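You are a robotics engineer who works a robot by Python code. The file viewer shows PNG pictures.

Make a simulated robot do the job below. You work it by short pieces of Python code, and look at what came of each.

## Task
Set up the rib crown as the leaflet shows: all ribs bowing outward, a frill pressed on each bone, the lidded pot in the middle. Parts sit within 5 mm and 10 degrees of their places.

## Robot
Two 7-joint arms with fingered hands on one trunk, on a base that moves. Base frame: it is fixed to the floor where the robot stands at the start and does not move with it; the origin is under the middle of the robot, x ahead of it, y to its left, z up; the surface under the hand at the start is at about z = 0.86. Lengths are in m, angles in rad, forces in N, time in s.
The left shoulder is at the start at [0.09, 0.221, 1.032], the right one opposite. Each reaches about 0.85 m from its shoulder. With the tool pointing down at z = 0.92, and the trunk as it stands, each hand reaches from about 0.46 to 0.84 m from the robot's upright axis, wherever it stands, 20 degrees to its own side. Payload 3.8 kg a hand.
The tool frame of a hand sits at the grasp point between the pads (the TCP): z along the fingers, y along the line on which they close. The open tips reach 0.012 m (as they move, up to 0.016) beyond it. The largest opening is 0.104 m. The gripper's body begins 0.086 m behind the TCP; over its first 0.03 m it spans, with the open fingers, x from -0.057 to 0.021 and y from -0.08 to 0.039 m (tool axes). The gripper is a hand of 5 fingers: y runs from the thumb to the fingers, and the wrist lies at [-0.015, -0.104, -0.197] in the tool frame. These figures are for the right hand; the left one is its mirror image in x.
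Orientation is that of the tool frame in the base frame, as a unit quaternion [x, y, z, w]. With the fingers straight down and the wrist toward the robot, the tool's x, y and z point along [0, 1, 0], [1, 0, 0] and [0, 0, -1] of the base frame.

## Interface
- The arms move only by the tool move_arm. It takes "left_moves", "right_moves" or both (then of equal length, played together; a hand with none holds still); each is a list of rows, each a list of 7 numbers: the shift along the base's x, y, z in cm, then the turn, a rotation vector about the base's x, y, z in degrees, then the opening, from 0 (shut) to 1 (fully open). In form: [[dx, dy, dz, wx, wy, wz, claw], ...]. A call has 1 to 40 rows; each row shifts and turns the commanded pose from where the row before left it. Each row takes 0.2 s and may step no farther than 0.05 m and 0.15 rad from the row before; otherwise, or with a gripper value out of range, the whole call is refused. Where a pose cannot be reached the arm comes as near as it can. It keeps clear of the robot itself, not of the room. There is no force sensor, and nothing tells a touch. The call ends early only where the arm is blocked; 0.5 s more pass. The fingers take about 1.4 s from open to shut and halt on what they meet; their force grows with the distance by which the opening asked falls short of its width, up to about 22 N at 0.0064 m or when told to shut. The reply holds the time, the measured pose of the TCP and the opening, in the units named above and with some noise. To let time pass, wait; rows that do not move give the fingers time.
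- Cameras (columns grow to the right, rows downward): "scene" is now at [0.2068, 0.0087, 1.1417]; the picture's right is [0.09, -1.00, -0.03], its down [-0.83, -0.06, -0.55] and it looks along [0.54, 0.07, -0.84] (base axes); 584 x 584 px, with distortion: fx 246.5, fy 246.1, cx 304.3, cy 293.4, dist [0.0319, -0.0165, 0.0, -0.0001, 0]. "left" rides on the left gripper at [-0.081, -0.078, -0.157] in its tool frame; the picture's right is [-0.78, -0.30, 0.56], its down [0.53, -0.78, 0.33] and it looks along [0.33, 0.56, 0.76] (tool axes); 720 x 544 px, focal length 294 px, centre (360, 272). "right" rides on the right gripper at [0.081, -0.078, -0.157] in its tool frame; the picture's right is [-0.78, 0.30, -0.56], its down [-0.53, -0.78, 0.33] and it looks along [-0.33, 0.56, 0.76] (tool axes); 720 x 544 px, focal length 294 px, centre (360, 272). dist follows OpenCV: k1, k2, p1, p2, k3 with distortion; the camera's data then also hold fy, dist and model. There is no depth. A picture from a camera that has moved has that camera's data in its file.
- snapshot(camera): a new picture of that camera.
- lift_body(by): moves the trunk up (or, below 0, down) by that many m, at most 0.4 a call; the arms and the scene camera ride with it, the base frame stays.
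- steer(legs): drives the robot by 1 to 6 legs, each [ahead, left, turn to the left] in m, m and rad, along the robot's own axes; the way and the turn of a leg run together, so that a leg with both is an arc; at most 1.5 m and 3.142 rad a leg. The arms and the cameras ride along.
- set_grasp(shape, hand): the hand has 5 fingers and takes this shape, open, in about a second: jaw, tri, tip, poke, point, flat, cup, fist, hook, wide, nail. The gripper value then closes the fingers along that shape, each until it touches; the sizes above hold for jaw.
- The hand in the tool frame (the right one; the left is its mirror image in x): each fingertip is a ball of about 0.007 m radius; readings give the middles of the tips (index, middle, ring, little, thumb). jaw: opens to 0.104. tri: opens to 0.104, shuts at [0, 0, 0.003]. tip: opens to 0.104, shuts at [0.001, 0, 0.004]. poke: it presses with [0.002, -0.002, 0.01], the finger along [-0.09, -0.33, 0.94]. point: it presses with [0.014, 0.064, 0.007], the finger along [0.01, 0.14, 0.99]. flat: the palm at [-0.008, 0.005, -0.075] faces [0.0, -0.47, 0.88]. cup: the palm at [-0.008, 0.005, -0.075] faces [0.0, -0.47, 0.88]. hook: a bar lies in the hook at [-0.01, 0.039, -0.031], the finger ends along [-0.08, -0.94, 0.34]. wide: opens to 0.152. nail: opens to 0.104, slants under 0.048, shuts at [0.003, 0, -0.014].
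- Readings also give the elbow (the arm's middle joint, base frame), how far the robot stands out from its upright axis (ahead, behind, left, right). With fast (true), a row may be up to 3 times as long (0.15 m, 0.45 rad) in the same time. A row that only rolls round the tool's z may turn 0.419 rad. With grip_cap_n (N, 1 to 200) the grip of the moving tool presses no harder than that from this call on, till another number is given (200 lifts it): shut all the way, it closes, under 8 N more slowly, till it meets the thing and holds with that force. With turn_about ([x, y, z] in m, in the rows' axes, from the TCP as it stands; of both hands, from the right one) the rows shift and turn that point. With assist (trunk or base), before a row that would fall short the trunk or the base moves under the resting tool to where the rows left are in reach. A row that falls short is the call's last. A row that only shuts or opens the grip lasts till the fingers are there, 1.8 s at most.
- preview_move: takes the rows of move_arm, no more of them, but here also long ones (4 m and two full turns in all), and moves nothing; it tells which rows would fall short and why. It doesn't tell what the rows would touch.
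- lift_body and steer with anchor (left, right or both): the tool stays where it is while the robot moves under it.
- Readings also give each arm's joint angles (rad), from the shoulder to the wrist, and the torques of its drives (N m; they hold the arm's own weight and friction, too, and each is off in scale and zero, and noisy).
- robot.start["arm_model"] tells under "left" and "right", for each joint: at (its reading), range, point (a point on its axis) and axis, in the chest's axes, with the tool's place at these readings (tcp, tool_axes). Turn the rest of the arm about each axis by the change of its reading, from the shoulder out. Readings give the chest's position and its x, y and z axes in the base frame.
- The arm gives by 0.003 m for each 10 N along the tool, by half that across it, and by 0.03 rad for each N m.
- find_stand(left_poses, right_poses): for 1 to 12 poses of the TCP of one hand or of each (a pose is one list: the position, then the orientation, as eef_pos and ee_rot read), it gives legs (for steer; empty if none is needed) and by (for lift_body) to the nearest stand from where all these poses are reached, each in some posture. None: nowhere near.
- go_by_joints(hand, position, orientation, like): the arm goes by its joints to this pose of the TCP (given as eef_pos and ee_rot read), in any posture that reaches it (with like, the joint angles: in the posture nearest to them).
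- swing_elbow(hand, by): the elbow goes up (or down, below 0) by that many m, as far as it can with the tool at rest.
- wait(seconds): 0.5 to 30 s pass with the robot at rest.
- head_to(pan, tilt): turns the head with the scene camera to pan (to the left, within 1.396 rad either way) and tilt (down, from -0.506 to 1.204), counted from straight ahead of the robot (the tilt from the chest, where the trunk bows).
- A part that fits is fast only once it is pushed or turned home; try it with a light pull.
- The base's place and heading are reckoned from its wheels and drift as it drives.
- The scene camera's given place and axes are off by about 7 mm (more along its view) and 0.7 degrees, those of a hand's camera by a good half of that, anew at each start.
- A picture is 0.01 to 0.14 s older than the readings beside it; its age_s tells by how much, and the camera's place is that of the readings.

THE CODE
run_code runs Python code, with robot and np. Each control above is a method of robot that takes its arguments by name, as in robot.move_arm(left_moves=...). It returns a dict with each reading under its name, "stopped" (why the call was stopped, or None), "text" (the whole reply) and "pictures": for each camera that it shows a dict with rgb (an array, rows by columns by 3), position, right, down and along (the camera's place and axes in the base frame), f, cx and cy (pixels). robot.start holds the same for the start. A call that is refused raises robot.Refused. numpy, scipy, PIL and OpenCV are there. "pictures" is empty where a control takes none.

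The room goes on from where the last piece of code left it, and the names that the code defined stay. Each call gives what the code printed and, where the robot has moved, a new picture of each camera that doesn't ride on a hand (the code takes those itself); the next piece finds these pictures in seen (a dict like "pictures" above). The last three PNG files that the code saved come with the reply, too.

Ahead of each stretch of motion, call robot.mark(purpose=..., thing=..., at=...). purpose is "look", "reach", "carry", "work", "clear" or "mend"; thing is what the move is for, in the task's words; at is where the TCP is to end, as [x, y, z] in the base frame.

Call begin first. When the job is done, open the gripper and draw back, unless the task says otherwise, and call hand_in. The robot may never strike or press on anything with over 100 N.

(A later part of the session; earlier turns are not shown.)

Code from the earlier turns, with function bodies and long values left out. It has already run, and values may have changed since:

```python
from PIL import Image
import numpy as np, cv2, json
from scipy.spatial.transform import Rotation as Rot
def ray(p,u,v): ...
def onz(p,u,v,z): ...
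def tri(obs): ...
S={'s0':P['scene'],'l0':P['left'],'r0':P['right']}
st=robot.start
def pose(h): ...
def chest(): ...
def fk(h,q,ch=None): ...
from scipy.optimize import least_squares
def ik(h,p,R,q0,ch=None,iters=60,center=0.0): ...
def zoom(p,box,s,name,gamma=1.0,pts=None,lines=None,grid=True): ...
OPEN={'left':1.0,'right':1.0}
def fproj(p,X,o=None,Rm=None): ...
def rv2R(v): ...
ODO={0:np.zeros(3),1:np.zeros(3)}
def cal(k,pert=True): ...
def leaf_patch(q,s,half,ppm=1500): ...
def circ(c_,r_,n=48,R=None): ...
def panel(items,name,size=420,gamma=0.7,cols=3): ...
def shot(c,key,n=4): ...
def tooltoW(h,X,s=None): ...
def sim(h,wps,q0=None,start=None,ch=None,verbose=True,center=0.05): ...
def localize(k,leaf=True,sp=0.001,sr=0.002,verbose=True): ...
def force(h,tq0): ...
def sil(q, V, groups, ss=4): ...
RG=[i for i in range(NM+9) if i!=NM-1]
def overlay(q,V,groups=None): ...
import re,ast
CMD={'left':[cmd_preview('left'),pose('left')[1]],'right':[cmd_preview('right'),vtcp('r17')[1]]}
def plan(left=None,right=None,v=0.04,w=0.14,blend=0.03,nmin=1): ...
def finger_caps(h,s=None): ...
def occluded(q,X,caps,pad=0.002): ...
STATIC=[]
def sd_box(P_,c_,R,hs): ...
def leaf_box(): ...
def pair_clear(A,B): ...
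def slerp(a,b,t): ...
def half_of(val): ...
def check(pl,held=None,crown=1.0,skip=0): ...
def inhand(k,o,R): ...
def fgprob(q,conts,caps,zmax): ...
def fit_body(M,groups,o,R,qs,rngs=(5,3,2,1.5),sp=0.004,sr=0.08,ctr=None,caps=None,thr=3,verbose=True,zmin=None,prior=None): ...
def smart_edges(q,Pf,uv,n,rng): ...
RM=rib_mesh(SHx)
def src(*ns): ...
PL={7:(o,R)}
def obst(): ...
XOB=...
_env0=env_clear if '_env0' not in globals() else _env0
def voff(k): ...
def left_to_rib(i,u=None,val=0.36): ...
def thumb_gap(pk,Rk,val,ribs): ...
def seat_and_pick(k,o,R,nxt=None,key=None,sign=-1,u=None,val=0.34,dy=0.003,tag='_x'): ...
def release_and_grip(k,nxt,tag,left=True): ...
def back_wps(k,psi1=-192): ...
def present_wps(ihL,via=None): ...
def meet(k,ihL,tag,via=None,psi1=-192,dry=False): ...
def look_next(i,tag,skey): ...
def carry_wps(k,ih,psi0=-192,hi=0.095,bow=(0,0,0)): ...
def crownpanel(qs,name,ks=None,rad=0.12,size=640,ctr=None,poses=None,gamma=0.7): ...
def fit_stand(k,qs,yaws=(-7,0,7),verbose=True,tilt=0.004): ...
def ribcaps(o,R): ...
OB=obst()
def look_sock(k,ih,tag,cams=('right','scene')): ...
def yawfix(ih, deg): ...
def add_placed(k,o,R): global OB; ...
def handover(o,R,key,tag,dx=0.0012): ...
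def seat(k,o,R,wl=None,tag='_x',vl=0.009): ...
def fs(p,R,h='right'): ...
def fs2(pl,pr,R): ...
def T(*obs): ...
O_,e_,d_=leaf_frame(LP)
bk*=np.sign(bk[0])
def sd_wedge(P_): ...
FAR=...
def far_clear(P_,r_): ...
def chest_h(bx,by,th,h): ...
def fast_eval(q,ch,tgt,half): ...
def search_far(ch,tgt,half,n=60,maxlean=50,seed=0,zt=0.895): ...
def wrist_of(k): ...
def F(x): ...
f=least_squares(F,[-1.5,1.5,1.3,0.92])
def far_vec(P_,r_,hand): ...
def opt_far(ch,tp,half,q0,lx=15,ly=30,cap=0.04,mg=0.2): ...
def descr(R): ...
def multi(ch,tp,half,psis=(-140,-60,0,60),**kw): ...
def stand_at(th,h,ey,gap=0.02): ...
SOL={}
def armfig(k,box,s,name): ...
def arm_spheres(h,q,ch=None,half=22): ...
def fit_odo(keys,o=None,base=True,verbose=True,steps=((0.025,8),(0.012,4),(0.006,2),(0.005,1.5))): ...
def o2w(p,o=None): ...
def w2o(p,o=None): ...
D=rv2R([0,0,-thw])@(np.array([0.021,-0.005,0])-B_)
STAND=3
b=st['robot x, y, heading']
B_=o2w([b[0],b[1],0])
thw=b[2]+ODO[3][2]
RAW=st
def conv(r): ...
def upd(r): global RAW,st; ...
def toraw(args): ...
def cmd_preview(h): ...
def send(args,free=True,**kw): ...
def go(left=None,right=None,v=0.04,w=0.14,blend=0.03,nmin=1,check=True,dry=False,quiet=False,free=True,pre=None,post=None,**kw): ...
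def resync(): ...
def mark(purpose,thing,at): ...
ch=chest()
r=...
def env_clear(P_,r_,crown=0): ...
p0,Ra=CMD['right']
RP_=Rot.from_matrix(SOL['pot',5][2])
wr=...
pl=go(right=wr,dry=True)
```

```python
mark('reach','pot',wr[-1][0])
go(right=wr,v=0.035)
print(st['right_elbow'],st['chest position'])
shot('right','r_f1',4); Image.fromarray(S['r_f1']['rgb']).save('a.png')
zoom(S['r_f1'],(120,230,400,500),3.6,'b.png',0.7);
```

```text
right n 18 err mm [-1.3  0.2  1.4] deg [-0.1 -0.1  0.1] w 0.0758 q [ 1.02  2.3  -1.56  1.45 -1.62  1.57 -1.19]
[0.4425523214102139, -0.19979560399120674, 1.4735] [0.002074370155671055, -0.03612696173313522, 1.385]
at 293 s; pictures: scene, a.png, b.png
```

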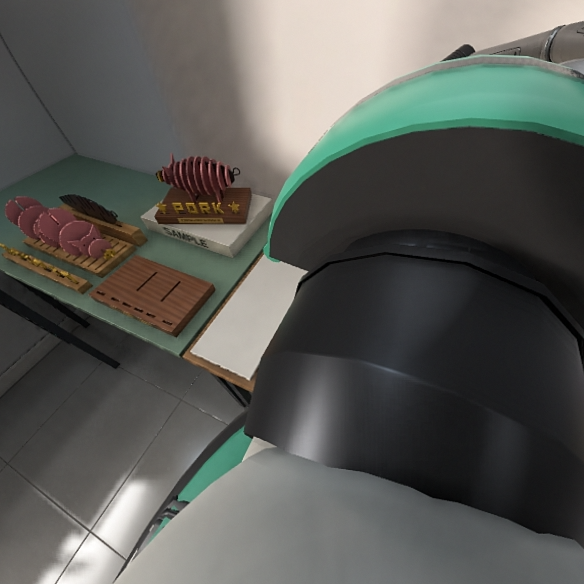

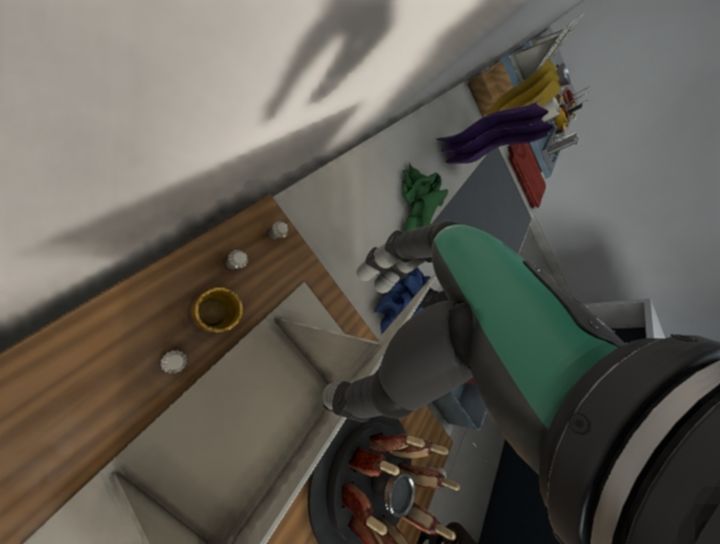

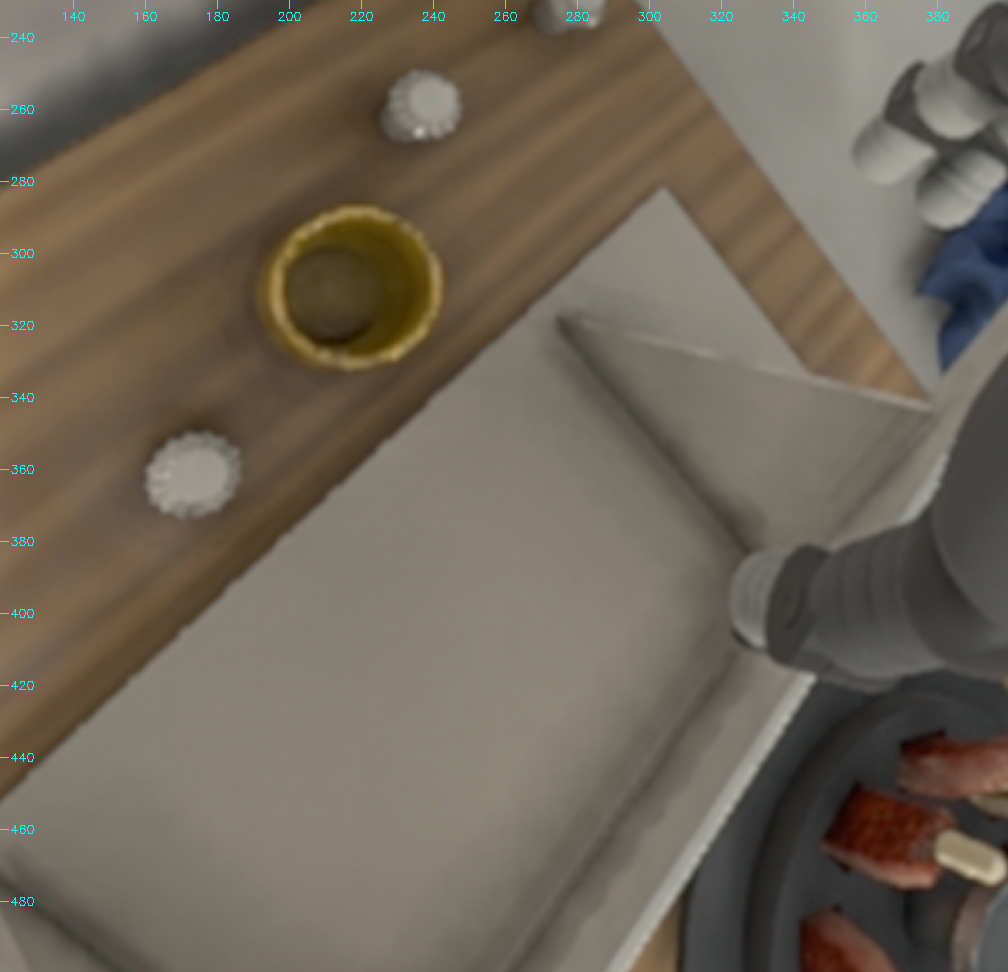

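```python
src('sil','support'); print(RM.shape,RG)
q=localize('r_f1',leaf=False)
c_,Rl_,hs=leaf_box(); L=[]
for s_ in (-1,1): L.append((fproj(q,np.array([c_+Rl_@[t*hs[0],hs[1],s_*hs[2]] for t in np.linspace(-1,1,30)])),(255,0,0) if s_<0 else (0,255,0)))
for nm,v in FAR.items(): L.append(fproj(q,circ([*v,0.904],0.029 if nm=='pot' else 0.013)))
L.append((fproj(q,np.array([bk*0.876+e_*t+[0,0,0.861] for t in (-0.45,0.3)])),(255,0,255)))
L+=[c for k in PL for c in overlay(q,RM@PL[k][1].T+PL[k][0])]
zoom(q,(60,170,480,544),2.6,'a.png',0.7,lines=L)
for nm,u,v,z in (('plate corner',304,282,0.864),('gussetR foot',276,318,0.864),('gussetL foot',116,473,0.864),('table corner',272,197,0.861)):
    X=onz(q,u,v,z); print(nm,X.round(3),'e',round((X-O_)@e_,3),'bk',round(X@bk,3))
print('O bk',O_@bk)
for nm,a,b in (('fA',(173.5,361),(546,261)),('pot',(219,309),(569,231)),('fB',(239.5,257.5),(566,212.5)),('fC',(282,227.5),(595,198))):
    print(nm,tri([(q,*a),(cal('l2'),*b)]))
```

```text
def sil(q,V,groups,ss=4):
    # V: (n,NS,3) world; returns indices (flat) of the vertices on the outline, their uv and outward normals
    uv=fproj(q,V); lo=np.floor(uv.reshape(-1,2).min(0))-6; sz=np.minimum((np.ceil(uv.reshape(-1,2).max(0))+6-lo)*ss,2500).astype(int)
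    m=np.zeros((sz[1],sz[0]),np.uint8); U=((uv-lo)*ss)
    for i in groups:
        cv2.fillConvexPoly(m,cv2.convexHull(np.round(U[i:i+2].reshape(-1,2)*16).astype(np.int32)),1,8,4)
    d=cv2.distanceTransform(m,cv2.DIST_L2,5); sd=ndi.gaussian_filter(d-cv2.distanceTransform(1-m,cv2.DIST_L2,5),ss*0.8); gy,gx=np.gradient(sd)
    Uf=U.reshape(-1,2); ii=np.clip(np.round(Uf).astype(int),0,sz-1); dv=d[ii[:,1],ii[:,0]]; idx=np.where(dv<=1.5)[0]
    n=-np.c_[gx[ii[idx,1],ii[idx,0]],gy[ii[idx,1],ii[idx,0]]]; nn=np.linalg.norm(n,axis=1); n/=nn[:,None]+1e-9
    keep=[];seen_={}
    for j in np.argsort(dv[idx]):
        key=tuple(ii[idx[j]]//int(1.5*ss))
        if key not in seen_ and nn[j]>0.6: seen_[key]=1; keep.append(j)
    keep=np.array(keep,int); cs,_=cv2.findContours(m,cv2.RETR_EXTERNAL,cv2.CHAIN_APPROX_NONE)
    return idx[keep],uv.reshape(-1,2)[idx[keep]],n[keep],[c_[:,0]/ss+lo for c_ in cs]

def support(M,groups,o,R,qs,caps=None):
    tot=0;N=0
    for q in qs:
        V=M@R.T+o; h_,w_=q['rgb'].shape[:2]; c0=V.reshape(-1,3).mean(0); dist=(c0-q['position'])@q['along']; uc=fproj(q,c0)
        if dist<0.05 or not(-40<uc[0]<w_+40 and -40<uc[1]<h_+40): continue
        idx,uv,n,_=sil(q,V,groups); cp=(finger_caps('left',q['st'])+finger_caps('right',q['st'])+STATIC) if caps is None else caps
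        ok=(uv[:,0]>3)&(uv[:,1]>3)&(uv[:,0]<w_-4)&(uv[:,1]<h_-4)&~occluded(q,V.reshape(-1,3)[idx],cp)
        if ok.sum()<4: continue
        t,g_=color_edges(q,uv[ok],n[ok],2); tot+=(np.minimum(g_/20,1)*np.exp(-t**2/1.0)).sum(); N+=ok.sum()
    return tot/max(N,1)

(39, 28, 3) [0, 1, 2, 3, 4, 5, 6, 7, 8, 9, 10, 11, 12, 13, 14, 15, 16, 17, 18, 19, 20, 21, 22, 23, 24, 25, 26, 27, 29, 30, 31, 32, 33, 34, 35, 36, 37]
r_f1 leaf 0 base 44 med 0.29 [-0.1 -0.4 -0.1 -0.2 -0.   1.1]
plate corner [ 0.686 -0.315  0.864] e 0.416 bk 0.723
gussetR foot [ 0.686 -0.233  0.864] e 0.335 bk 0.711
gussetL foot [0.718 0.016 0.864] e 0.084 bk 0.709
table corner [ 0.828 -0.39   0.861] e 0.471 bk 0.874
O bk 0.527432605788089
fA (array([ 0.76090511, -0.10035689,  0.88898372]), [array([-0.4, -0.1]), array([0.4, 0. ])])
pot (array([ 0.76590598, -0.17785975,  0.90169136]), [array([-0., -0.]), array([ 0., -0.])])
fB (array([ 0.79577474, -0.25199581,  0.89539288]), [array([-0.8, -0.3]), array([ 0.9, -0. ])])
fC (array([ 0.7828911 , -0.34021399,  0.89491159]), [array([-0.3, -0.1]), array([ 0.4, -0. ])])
at 293 s; pictures: a.png
```

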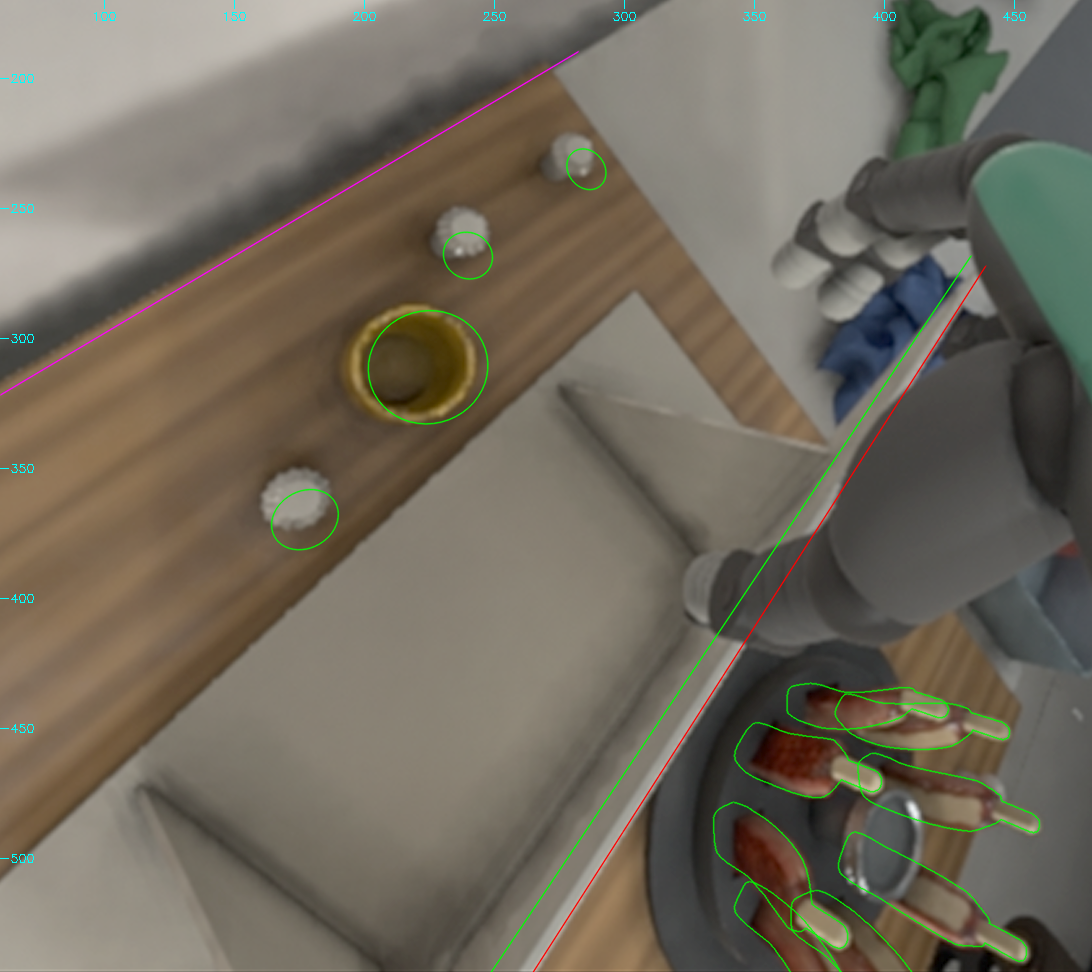

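```python
for a,b in (((cal('l2'),472,131),(q,32,250)),((cal('s_i6'),420,112),(q,358,104)),((cal('l2'),613,95),(q,358,104))):
    X,res=tri([a,b]); print(X.round(3),round(X@bk,3),res)
Ld=-f.x[:3]/np.linalg.norm(f.x[:3])
for tip,(u,v) in ((4,(266,118)),(0,(312,99))):
    P_=tooltoW('right',np.array(st['right_fingertips'][tip])+[0,0,0.008]); r_=ray(q,u,v); t=np.linalg.lstsq(np.c_[Ld,-r_],q['position']-P_,rcond=None)[0]; print('shadow',(P_+t[0]*Ld)@bk,np.linalg.norm(P_+t[0]*Ld-q['position']-t[1]*r_))
ims=[zoom(cal('l2'),(535,205,605,275),8,None,0.7),zoom(q,(184,275,254,345),8,None,0.7)]
Image.fromarray(np.hstack(ims)).save('a.png')
# best frill views
FR={'n0':(0.245,0.15),'n1':(0.225,-0.045),'n2':(0.20,-0.215),'n3':(0.435,-0.30)}; cand=[]
for k in S:
    if S[k].get('st',{}).get('t',0)<60: continue
    qq=cal(k); h_,w_=qq['rgb'].shape[:2]
    for nm,v in FR.items():
        P_=np.array([*v,0.885]); d=P_-qq['position']; z=d@qq['along']; uv=fproj(qq,P_)
        if z>0.05 and 30<uv[0]<w_-30 and 30<uv[1]<h_-30 and not occluded(qq,P_[None],finger_caps('left',qq['st'])+finger_caps('right',qq['st'])+STATIC,pad=0.02)[0]:
            cand.append((qq['f']/z/1000*np.hypot(*d[:2])/np.linalg.norm(d),k,nm))
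cand.sort(reverse=True); sel=[];seen_=set()
for s_,k,nm in cand:
    key=(nm,tuple((cal(k)['position']/0.04).round()))
    if key not in seen_: seen_.add(key); sel.append((k,nm))
print(sel[:12]); panel([(cal(k),np.array([*FR[nm],0.883]),0.04,[]) for k,nm in sel[:12]],'b.png',size=330,cols=4)
```

```text
[ 0.898 -0.097  1.045] 0.903 [array([0.2, 0. ]), array([-0.6, -0.2])]
[ 0.845 -0.505  1.042] 0.906 [array([-1.8,  2. ]), array([ 3.4, -2.8])]
[ 0.848 -0.5    1.036] 0.909 [array([ 2.2, -0.7]), array([-1.9, -1.1])]
shadow 0.9086500810419831 0.00041055899227432244
shadow 0.9094762658525006 0.006062099146079791
[('l_r0', 'n0'), ('l_p0', 'n0'), ('r_r1', 'n0'), ('l_i1', 'n2'), ('l_b12', 'n2'), ('r_a5', 'n1'), ('l_i2', 'n2'), ('r_a1', 'n0'), ('l_s4', 'n0'), ('r_r2b', 'n2'), ('r_s4', 'n3'), ('r_a2', 'n2')]
at 293 s; pictures: a.png, b.png
```

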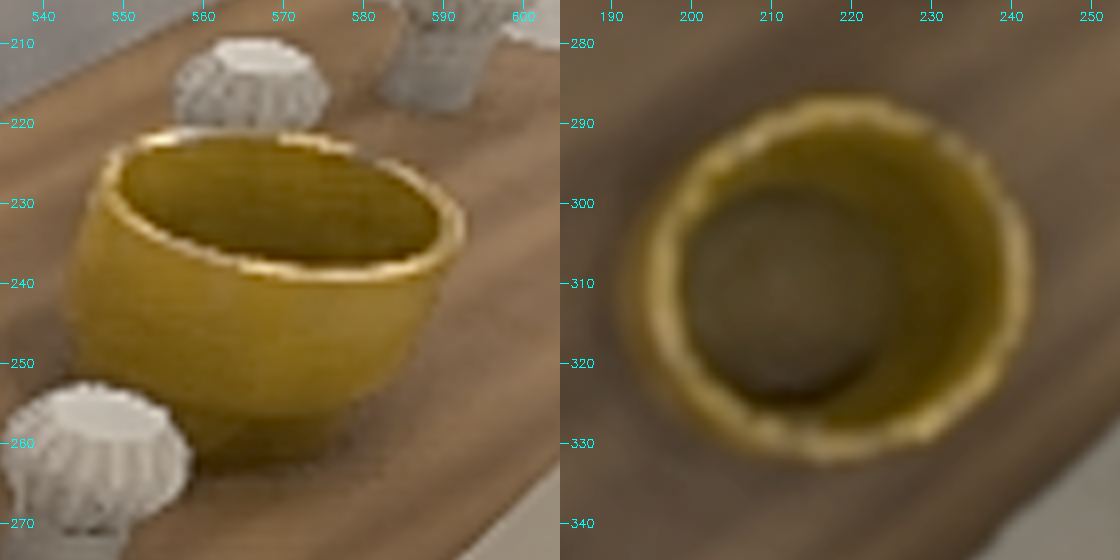

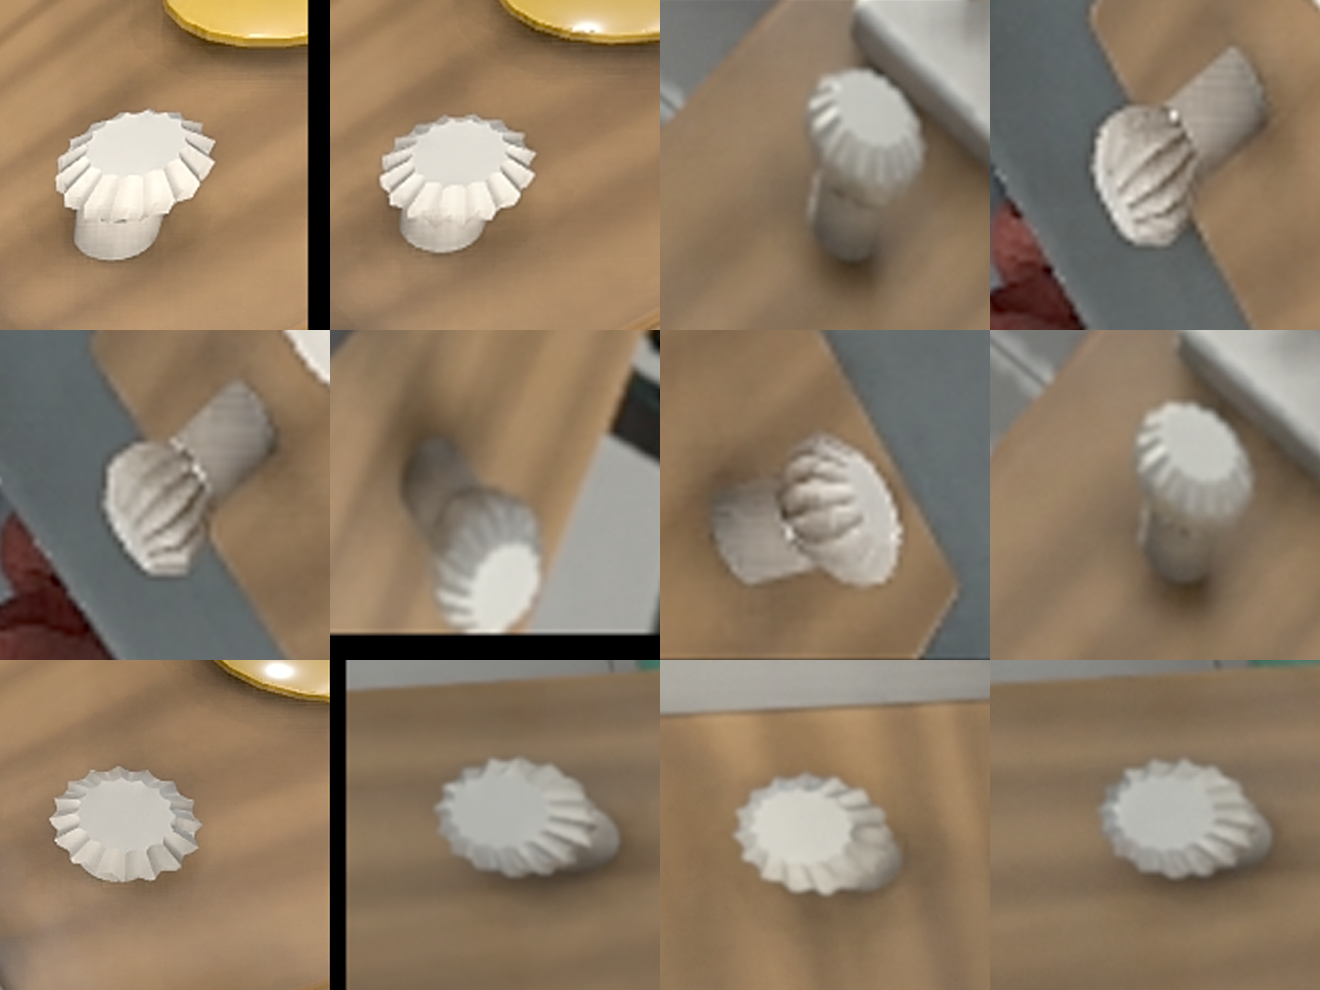

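```python
WALL=[bk*0.903,-bk]
TH=np.arange(28)*2*np.pi/28
def revm(zs,rs): return np.stack([np.outer(rs,np.cos(TH)),np.outer(rs,np.sin(TH)),np.outer(zs,np.ones(28))],-1)
def fit_rev(prof,x0,sg,items,pos,rngs=(3,2,1.5,1.5),sp=0.004):
    # prof(x)->(zs,rs); items: (q,name); pos: name->xyz (z fixed)
    names=sorted(pos); n=len(x0); x=np.r_[x0,np.concatenate([pos[k][:2] for k in names])]; xi=x.copy(); sgs=np.r_[sg,np.full(2*len(names),sp)]
    Vf=lambda x,nm:revm(*prof(x[:n]))+np.r_[x[n+2*names.index(nm):n+2*names.index(nm)+2],pos[nm][2]]
    for rng in rngs:
        obs=[]
        for q,nm in items:
            V=Vf(x,nm); idx,uv,nn,conts=sil(q,V,list(range(len(V)-1))); h_,w_=q['rgb'].shape[:2]; cp=finger_caps('left',q['st'])+finger_caps('right',q['st'])+(STATIC if q['st']['t']>200 else [])
            ok=(uv[:,0]>3)&(uv[:,1]>3)&(uv[:,0]<w_-4)&(uv[:,1]<h_-4)&~occluded(q,V.reshape(-1,3)[idx],cp); idx,uv,nn=idx[ok],uv[ok],nn[ok]
            if len(idx)<4: continue
            dist=(V.mean((0,1))-q['position'])@q['along']; t,g_=smart_edges(q,fgprob(q,conts,cp,dist),uv,nn,max(1.5,rng*min(1.6,q['f']/dist/1100))); gd=g_>3; obs.append((q,nm,idx[gd],uv[gd]+t[gd,None]*nn[gd],nn[gd]))
        F=lambda x:np.concatenate([((fproj(q,Vf(x,nm).reshape(-1,3)[i])-u)*nn).sum(1) for q,nm,i,u,nn in obs]+[(x-xi)/sgs])
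        f_=least_squares(F,x,x_scale=sgs,loss='cauchy',f_scale=0.6); x=f_.x
    print('  shape mm',(x[:n]*1000).round(1),{k:x[n+2*i:n+2*i+2].round(4).tolist() for i,k in enumerate(names)},'med',np.median(abs(f_.fun)).round(2),len(f_.fun))
    return x[:n],{k:np.r_[x[n+2*i:n+2*i+2],pos[k][2]] for i,k in enumerate(names)}
def revpanel(items,M,name,rad=0.04,size=330,cols=4,gamma=0.7,extra=()):
    ims=[]
    for q,o,R in items:
        V=M@R.T+o; c_=V.mean((0,1)); uv=fproj(q,c_); hw=max(8,int(rad*q['f']/max((c_-q['position'])@q['along'],0.05))); x0,y0=int(round(uv[0]-hw)),int(round(uv[1]-hw))
        L=sil(q,V,list(range(len(M)-1)))[3]+[fproj(q,np.vstack([V[-1],V[-1,:1]]))]+[(fproj(q,e),(255,0,255)) for e in extra]
        ims.append(cv2.resize(zoom(q,(x0,y0,x0+2*hw,y0+2*hw),size/(2*hw),None,gamma,lines=L,grid=False),(size,size)))
    cols=min(cols,len(ims))
    while len(ims)%cols: ims.append(ims[0]*0)
    im=np.vstack([np.hstack(ims[i:i+cols]) for i in range(0,len(ims),cols)])
    if name: Image.fromarray(im).save(name)
    return im
I3=np.eye(3)
def fprof(x):
    rt,zt,r1,r2,z2,r3,H=x
    return np.array([0,zt/3,2*zt/3,zt,zt+1e-4,(zt+z2)/2,z2,(z2+H)/2,H]),np.array([rt,rt,rt,rt,rt+0.0005,r1,r2,(r2+r3)/2+0.0004,r3])
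items=[(cal(k),nm) for k,nm in sel[:20]]
fx,FP=fit_rev(fprof,np.array([8.3,21,11.5,13.3,33,9,41])/1000,np.full(7,0.002),items,{k:np.r_[v,0.861] for k,v in FR.items()},rngs=(6,4,3,2,1.5))
FM=revm(*fprof(fx)); FG=list(range(len(FM)-1))
revpanel([(q_,FP[nm],I3) for q_,nm in items[:12]],FM,'a.png');
```

```text
shape mm [ 9.3 18.1 12.5 13.6 29.4  9.2 36. ] {'n0': [0.2494, 0.1577], 'n1': [0.2269, -0.0354], 'n2': [0.2008, -0.2083], 'n3': [0.4358, -0.2969]} med 0.36 784
at 293 s; pictures: a.png
```

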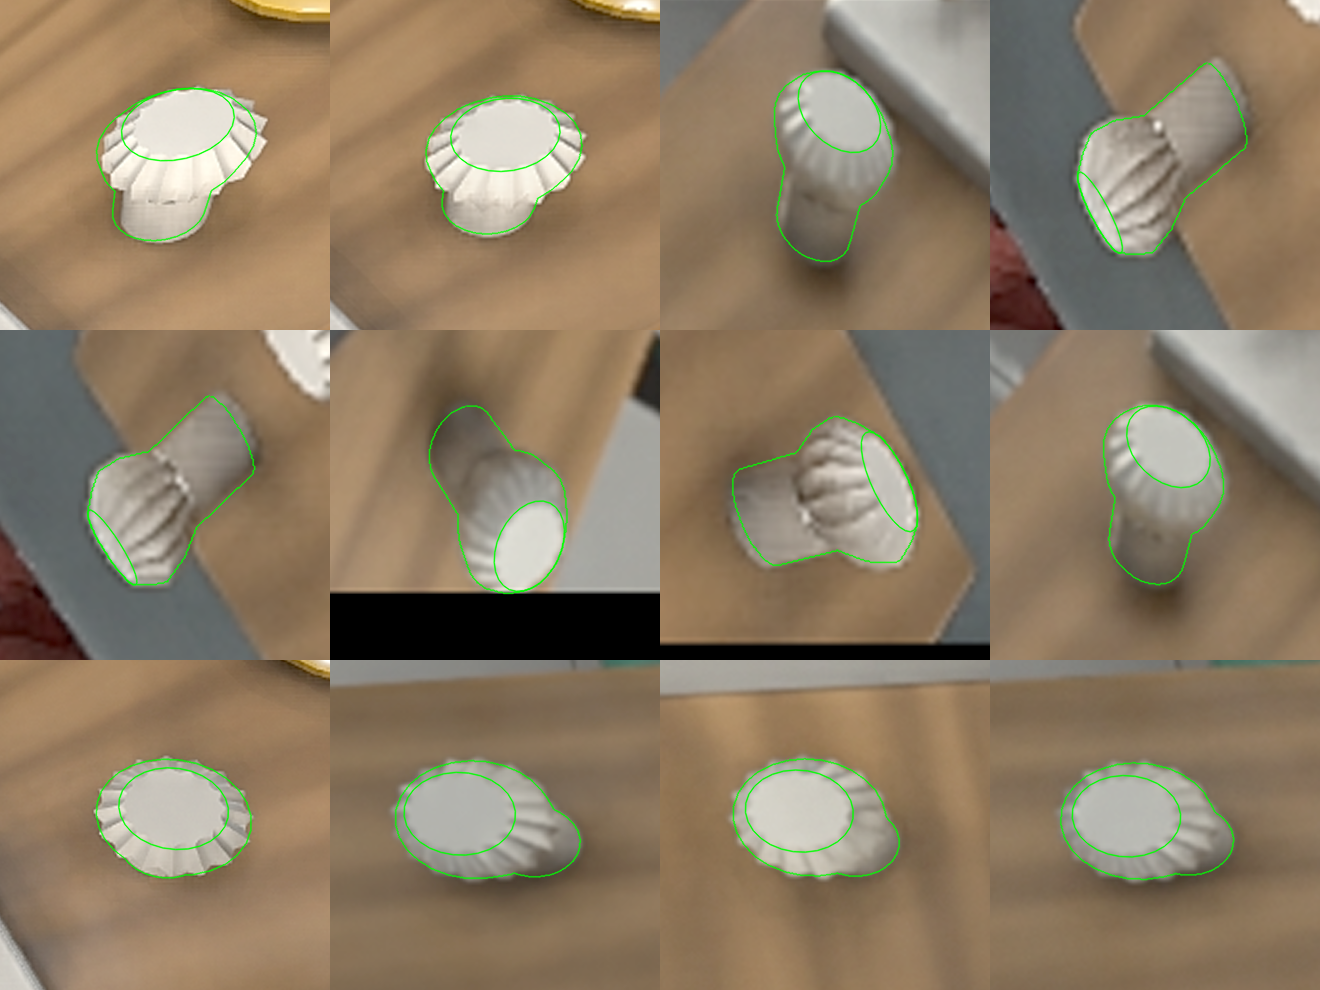

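```python
ZT=0.860
fx[[1,4,6]]+=0.001; FM=revm(*fprof(fx))
for k in FP: FP[k][2]=ZT
def pprof(x):
    r0,r1,r2,r3,r4,H=x; return np.array([0,0.006,0.012,0.021,0.031,H]),np.array([r0,(r0+r1)/2,r1,r2,r3,r4])
px,PP=fit_rev(pprof,np.array([18,25,28.5,29,28.3,42])/1000,np.array([2,2,2,2,2,2])/1000,[(cal('l2'),'pot'),(q,'pot')],{'pot':np.array([0.766,-0.178,ZT])},rngs=(3,2,1.5))
PM=revm(*pprof(px)); a=revpanel([(cal('l2'),PP['pot'],I3),(q,PP['pot'],I3)],PM,None,rad=0.05,size=440)
for nm,v in (('fA',(0.761,-0.100)),('fB',(0.796,-0.252)),('fC',(0.783,-0.340))):
    o_,R_=fit_body(FM,FG,np.r_[v,ZT],I3,[q,cal('l2')] if nm!='fB' else [q],sp=np.array([0.004,0.004,0.0003]),sr=0.001,rngs=(3,2,1.5)); FP[nm]=o_; FAR[nm]=o_[:2]; print(nm,o_.round(4))
FAR['pot']=PP['pot'][:2]
b=revpanel([(q,FP[n_],I3) for n_ in ('fA','fB','fC')]+[(cal('l2'),FP['fA'],I3)],FM,None,size=220)
Image.fromarray(np.vstack([a,b])).save('a.png')
cand=[]
for k in S:
    if S[k].get('st',{}).get('t',0)<60: continue
    qq=cal(k); h_,w_=qq['rgb'].shape[:2]; P_=np.array([0.27,0.077,0.87]); d=P_-qq['position']; z=d@qq['along']; uv=fproj(qq,P_)
    if z>0.05 and 40<uv[0]<w_-40 and 40<uv[1]<h_-40 and not occluded(qq,P_[None],finger_caps('left',qq['st'])+finger_caps('right',qq['st'])+STATIC,pad=0.03)[0]: cand.append((qq['f']/z/1000*np.hypot(*d[:2])/np.linalg.norm(d),k))
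cand.sort(reverse=True); lsel=[];seen_=set()
for s_,k in cand:
    key=tuple((cal(k)['position']/0.04).round())
    if key not in seen_: seen_.add(key); lsel.append(k)
print(lsel[:8]); panel([(cal(k),np.array([0.27,0.077,0.87]),0.05,[]) for k in lsel[:8]],'b.png',size=330,cols=4)
zoom(leaf_patch if 0 else S['r_t1'],(0,250,160,400),6,'c.png',0.7);
```

```text
shape mm [17.8 25.2 28.5 29.2 29.7 42. ] {'pot': [0.766, -0.1775]} med 0.29 66
  shift mm [-0.3 -0.  -0.1] rot deg [ 0. -0.  0.] [(28, 0.42), (48, 0.28)]
fA [ 0.7607 -0.1     0.8599]
  shift mm [-1.2  0.3 -0. ] rot deg [-0.  0.  0.] [(36, 0.16)]
fB [ 0.7948 -0.2517  0.86  ]
  shift mm [-0.2  1.3 -0.1] rot deg [-0. -0. -0.] [(42, 0.35), (43, 0.33)]
fC [ 0.7828 -0.3387  0.8599]
['r_a0', 'r_r1', 'r_a1', 'r_i4', 'r_i2', 'r_i3', 'r_h5', 's_s6']
at 293 s; pictures: a.png, b.png, c.png
```

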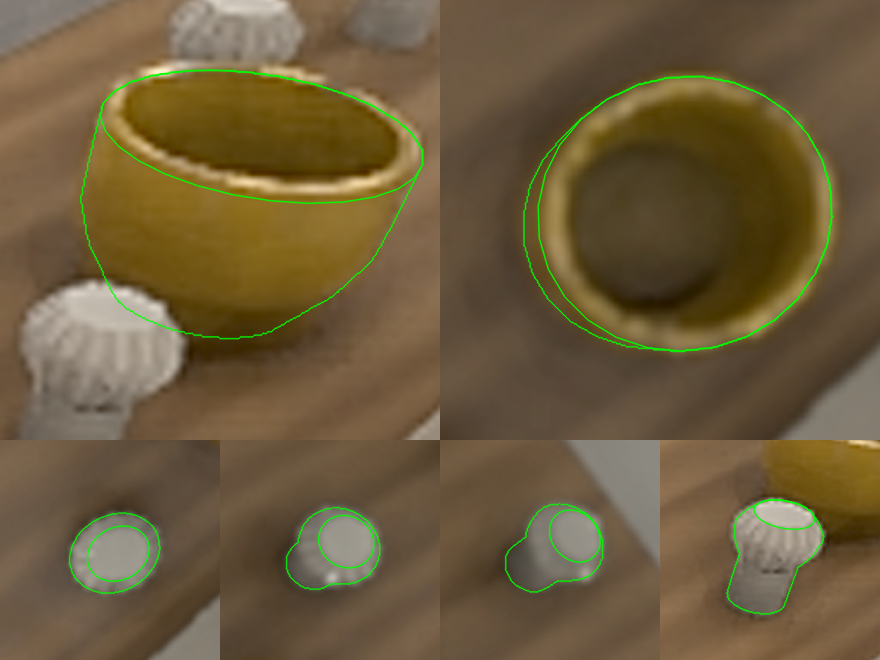

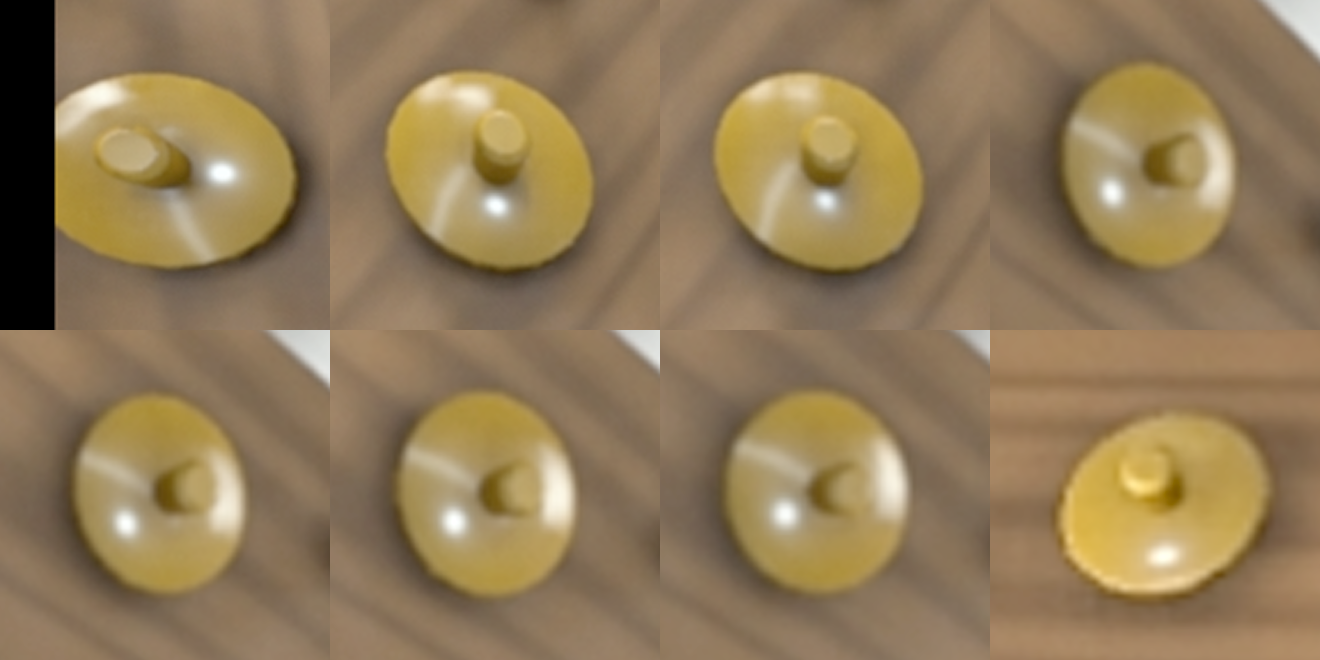

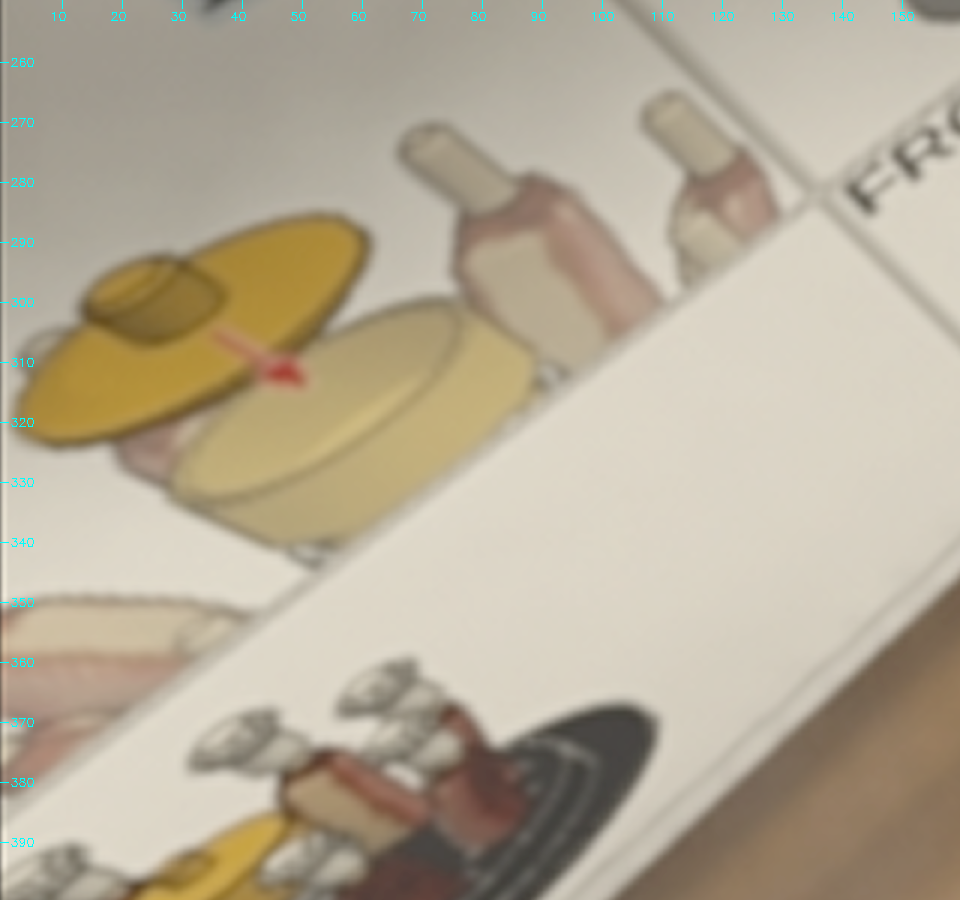

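```python
px[5]=0.0435; px[0]=0.020; px[4]=0.0293; PM=revm(*pprof(px)); PG=list(range(len(PM)-1))
def sd_wedge(P_):
    Q=P_-O_; a=Q@e_; b=Q@bk; z=Q[:,2]
    A=np.array([0.186,0.0]);B=np.array([0.125,0.217]); n=np.array([B[1]-A[1],A[0]-B[0]]); n/=np.linalg.norm(n)
    d1=(np.c_[b,z]-A)@n; d2=-b*0.866+z*0.5; d3=np.minimum(np.abs(a-0.084),np.abs(a-0.335))-0.004
    D=np.c_[d1,d2,d3,z-0.217]; return np.where(D.max(1)>0,np.linalg.norm(np.maximum(np.c_[np.max(D[:,[0,1,3]],axis=1),d3],0),axis=1),D.max(1))
LEFT={'fA','fB','fC','n0','n1','n2','n3'}
def set_xob(skip=(),extra=()):
    global XOB,OB,NB
    XOB=[(*FP[k][:2],ZT+z,r_) for k in LEFT if k not in skip for z,r_ in ((0.01,0.0095),(0.028,0.0145))]+[(0.52,0.118,0.873,0.02)]*('lying' not in skip)+[(0.27,0.077,0.865,0.032)]*('lid' not in skip)+list(extra)
    OB=obst(); NB=np.array(XOB)
set_xob()
def far_vec(P_,r_,hand):
    a=np.minimum(sd_box(P_,*leaf_box()),sd_wedge(P_))-r_; b=(P_-WALL[0])@WALL[1]-r_
    c=(np.linalg.norm(P_[:,None]-NB[None,:,:3],axis=2)-NB[None,:,3]).min(1)-r_+0.008
    return np.minimum(a,c),b
ch=chest(); tp=np.r_[FAR['pot'],0.897]
for lx,ly in ((1,3),(4,8),(7,12)):
    rs=multi(ch,tp,half_of(0.68),psis=(-100,-70),lx=lx,ly=ly); r=rs[0]; SOL['pot',lx]=r; A=arm_spheres('right',r[1],ch,half_of(0.68))
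    print(lx,round(r[0],3),descr(r[2]),r[1].round(2),{k:round(v,3) for k,v in env_clear(*A).items()},fk('right',r[1])[2][3].round(3))
RP_=Rot.from_matrix(SOL['pot',4][2]); q_=np.array(st['right_joint angles']); p1,R1=CMD['right']
for z in (1.13,1.05,0.98,0.93,0.897):
    P_=np.r_[FAR['pot'],z]; q_,_,_,_=sim('right',[(P_,RP_)],q0=q_,start=(p1,R1),center=0.0); p1,R1=P_,RP_; print('    ',z,{k:round(v,3) for k,v in env_clear(*arm_spheres('right',q_,None,45)).items() if v<0.08})
```

```text
1 0.008 psi -91 ly(x) -2 lx(y) 0 [ 0.15  1.38 -1.7   0.57 -0.82  0.98 -1.15] {'table': 0.01, 'leaflet': 0.008, 'lefttable': 0.408, 'parts': 0.008, 'wedge': 0.061, 'wall': 0.013} [ 0.506 -0.054  1.301]
4 0.01 psi -97 ly(x) 0 lx(y) -3 [ 0.08  1.39 -1.64  0.57 -0.73  0.98 -1.09] {'table': 0.008, 'leaflet': 0.013, 'lefttable': 0.418, 'parts': 0.011, 'wedge': 0.056, 'wall': 0.01} [ 0.506 -0.058  1.303]
7 0.013 psi -103 ly(x) 2 lx(y) -6 [ 0.01  1.42 -1.57  0.63 -0.68  0.94 -1.  ] {'table': 0.005, 'leaflet': 0.016, 'lefttable': 0.427, 'parts': 0.014, 'wedge': 0.05, 'wall': 0.013} [ 0.509 -0.062  1.313]
right n 3 worst 0.0 minmargin 0.31 q [ 1.08  2.15 -1.69  1.21 -1.59  1.51 -0.94] elbow [ 0.47 -0.18  1.45]
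     1.13 {'leaflet': 0.069, 'wall': 0.01}
right n 2 worst 0.0001 minmargin 0.48 q [ 1.18  2.02 -1.96  1.12 -1.54  1.34 -0.9 ] elbow [ 0.49 -0.16  1.41]
     1.05 {'leaflet': 0.042, 'wall': 0.01}
right n 2 worst 0.0001 minmargin 0.24 q [ 1.31  1.84 -2.33  0.96 -1.37  1.17 -0.9 ] elbow [ 0.5  -0.12  1.38]
     0.98 {'leaflet': 0.043, 'parts': 0.068, 'wedge': 0.075, 'wall': 0.01}
right n 2 worst 0.0001 minmargin 0.0 q [ 0.95  1.52 -2.57  0.77 -0.68  0.93 -1.08] elbow [ 0.52 -0.05  1.35]
     0.93 {'table': 0.041, 'leaflet': 0.041, 'parts': 0.027, 'wedge': 0.063, 'wall': 0.01}
right n 2 worst 0.0001 minmargin 0.0 q [ 0.59  1.32 -2.54  0.57 -0.25  0.93 -1.21] elbow [ 0.51 -0.03  1.3 ]
     0.897 {'table': 0.008, 'leaflet': 0.012, 'parts': 0.01, 'wedge': 0.056, 'wall': 0.01}
at 293 s; pictures: none, as the robot has not moved
```

```python
ZP=0.902; tp=np.r_[FAR['pot'],ZP]; rs=multi(ch,tp,half_of(0.68),psis=(-100,),lx=3,ly=6); r=rs[0]; print(round(r[0],3),descr(r[2])); RP_=Rot.from_matrix(r[2])
wr=[(np.r_[FAR['pot'],1.13]-bk*0.018,RP_,0.7),(np.r_[FAR['pot'],1.02]-bk*0.012,RP_,0.68),(np.r_[FAR['pot'],0.965]-bk*0.003,RP_,0.68)]
pl=go(right=wr+[(tp,RP_,0.68)],dry=True,v=0.02); check(pl,crown=0)
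mark('reach','pot',tp)
go(right=wr,v=0.022,w=0.1)
def armclear(val=None):
    q_=np.array(st['right_joint angles']); c=env_clear(*arm_spheres('right',q_,None,half_of(OPEN['right'] if val is None else val))); print('  arm clear',{k:round(v,3) for k,v in c.items() if v<0.08},'elbow',np.round(st['right_elbow'],3),'q',q_.round(2))
armclear()
shot('right','r_f2',3); q=cal('r_f2'); Image.fromarray(q['rgb']).save('b.png')
op,Rp=fit_body(PM,PG,PP['pot'],I3,[q],sp=np.array([0.004,0.004,0.0003]),sr=0.001,rngs=(5,3,2,1.5)); print(op)
revpanel([(q,op,Rp)]+[(q,FP[n_],I3) for n_ in ('fA','fB')],PM,None,rad=0.05)
Image.fromarray(np.hstack([revpanel([(q,op,Rp)],PM,None,rad=0.05,size=500),revpanel([(q,FP[n_],I3) for n_ in ('fA','fB')],FM,None,size=500)])).save('a.png')
```

```text
0.013 psi -98 ly(x) 0 lx(y) -2
PREVIEW 16 every row is in reach
  clear {'r:table': (0.014, 16), 'r:leaflet': (0.015, 16), 'r:parts': (0.012, 16), 'r:wedge': (0.056, 16), 'r:wall': (0.013, 16)} n 16
right n 13 err mm [ 1.7 -0.7 -0.2] deg [0.1 0.  0.1] w 0.0727 q [ 1.29  1.81 -2.37  0.96 -1.33  1.12 -0.86]
  arm clear {'table': 0.077, 'leaflet': 0.043, 'parts': 0.056, 'wedge': 0.069, 'wall': 0.016} elbow [ 0.504 -0.114  1.376] q [ 1.29  1.81 -2.37  0.96 -1.33  1.12 -0.86]
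  shift mm [0.2 0.3 0. ] rot deg [ 0.  0. -0.] [(26, 0.26)]
[ 0.766238   -0.17718837  0.86000215]
at 296 s; pictures: scene, b.png, a.png
```

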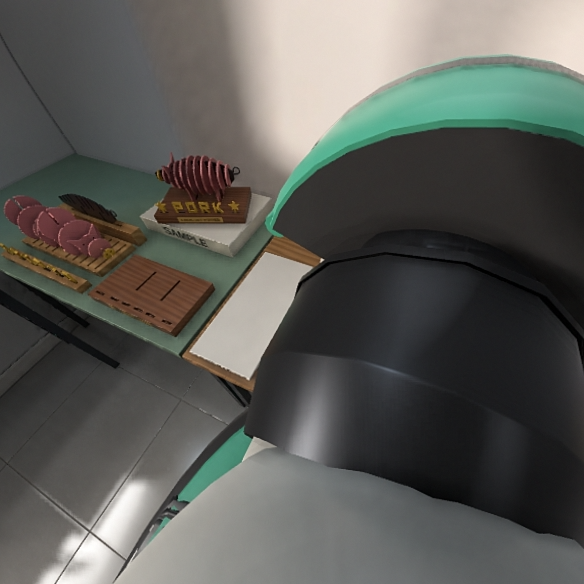

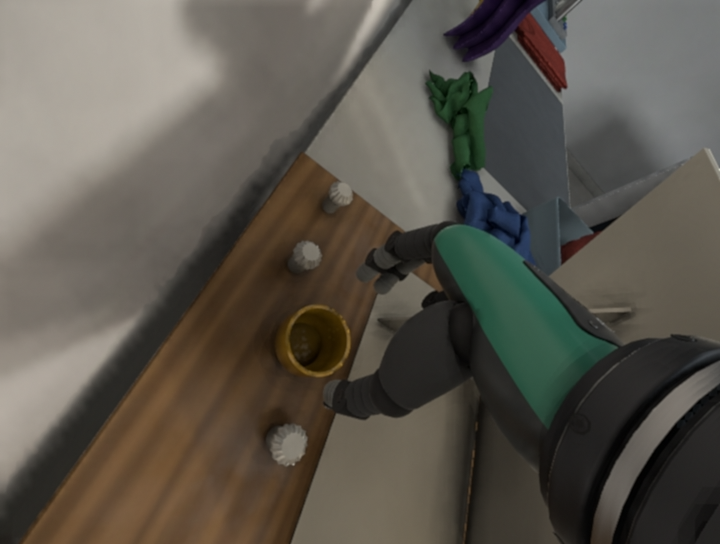

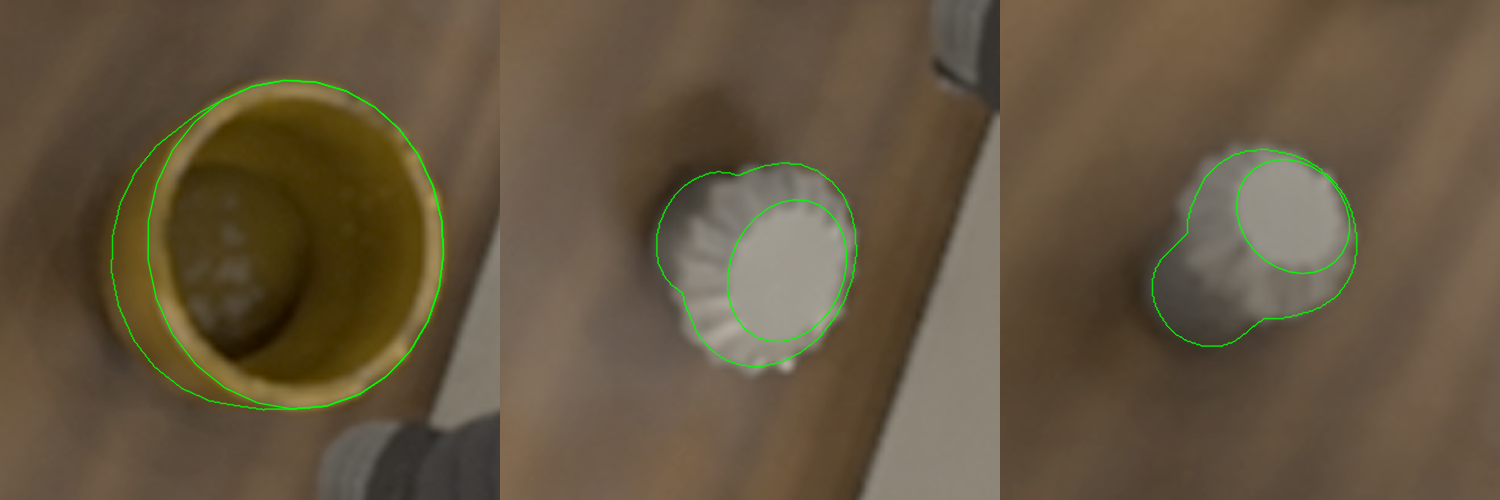

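```python
off=voff('r_f2'); print(off*1000); tq0=np.array(st['right_joint torques'])
tp=np.r_[op[:2],ZP]-off*[1,1,0.5]+RP_.as_matrix()[:,1]*0.001
go(right=[(tp+[0,0,0.035],RP_,0.7),(tp+[0,0,0.02],RP_,0.7)],v=0.012,blend=0.005); armclear()
q_=np.array(st['right_joint angles']); qn,e=ik('right',tp,RP_,q_); c=env_clear(*arm_spheres('right',qn,None,45)); print(qn.round(2),{k:round(v,3) for k,v in c.items() if v<0.08})
if c['leaflet']>0.006:
    go(right=[(tp,RP_,0.7)],v=0.008); armclear(); print('force',force('right',tq0).round(1))
shot('right','r_f3',2); q=cal('r_f3'); op2,_=fit_body(PM,PG,op,I3,[q],sp=np.array([0.004,0.004,0.0003]),sr=0.001); revpanel([(q,op2,I3)],PM,'a.png',rad=0.08,size=700); print(inhand('r_f3',op2+[0,0,0.034],I3)[0]*1000)
```

```text
[0.34692388 0.60907832 1.47483574]
right n 5 err mm [-0.2 -0.2 -0.5] deg [ 0.1 -0.1  0.1] w 0.0741 q [ 0.9   1.48 -2.58  0.75 -0.63  0.91 -1.06]
  arm clear {'table': 0.033, 'leaflet': 0.032, 'parts': 0.022, 'wedge': 0.06, 'wall': 0.012} elbow [ 0.512 -0.049  1.34 ] q [ 0.9   1.48 -2.58  0.75 -0.63  0.91 -1.06]
[ 0.7   1.37 -2.57  0.65 -0.39  0.9  -1.13] {'table': 0.013, 'leaflet': 0.014, 'parts': 0.013, 'wedge': 0.055, 'wall': 0.013}
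right n 3 err mm [ 0.6  0.9 -0.7] deg [ 0.1 -0.1  0. ] w 0.0741 q [ 0.64  1.39 -2.45  0.64 -0.45  0.91 -1.12]
  arm clear {'table': 0.015, 'leaflet': 0.016, 'parts': 0.014, 'wedge': 0.056, 'wall': 0.012} elbow [ 0.512 -0.04   1.309] q [ 0.64  1.39 -2.45  0.64 -0.45  0.91 -1.12]
force [  1.   -2.4 -16.5]
  shift mm [0.  0.5 0. ] rot deg [-0. -0.  0.] [(25, 0.49)]
[-0.32817992 -2.20936067  7.92111895]
at 298 s; pictures: scene, a.png
```

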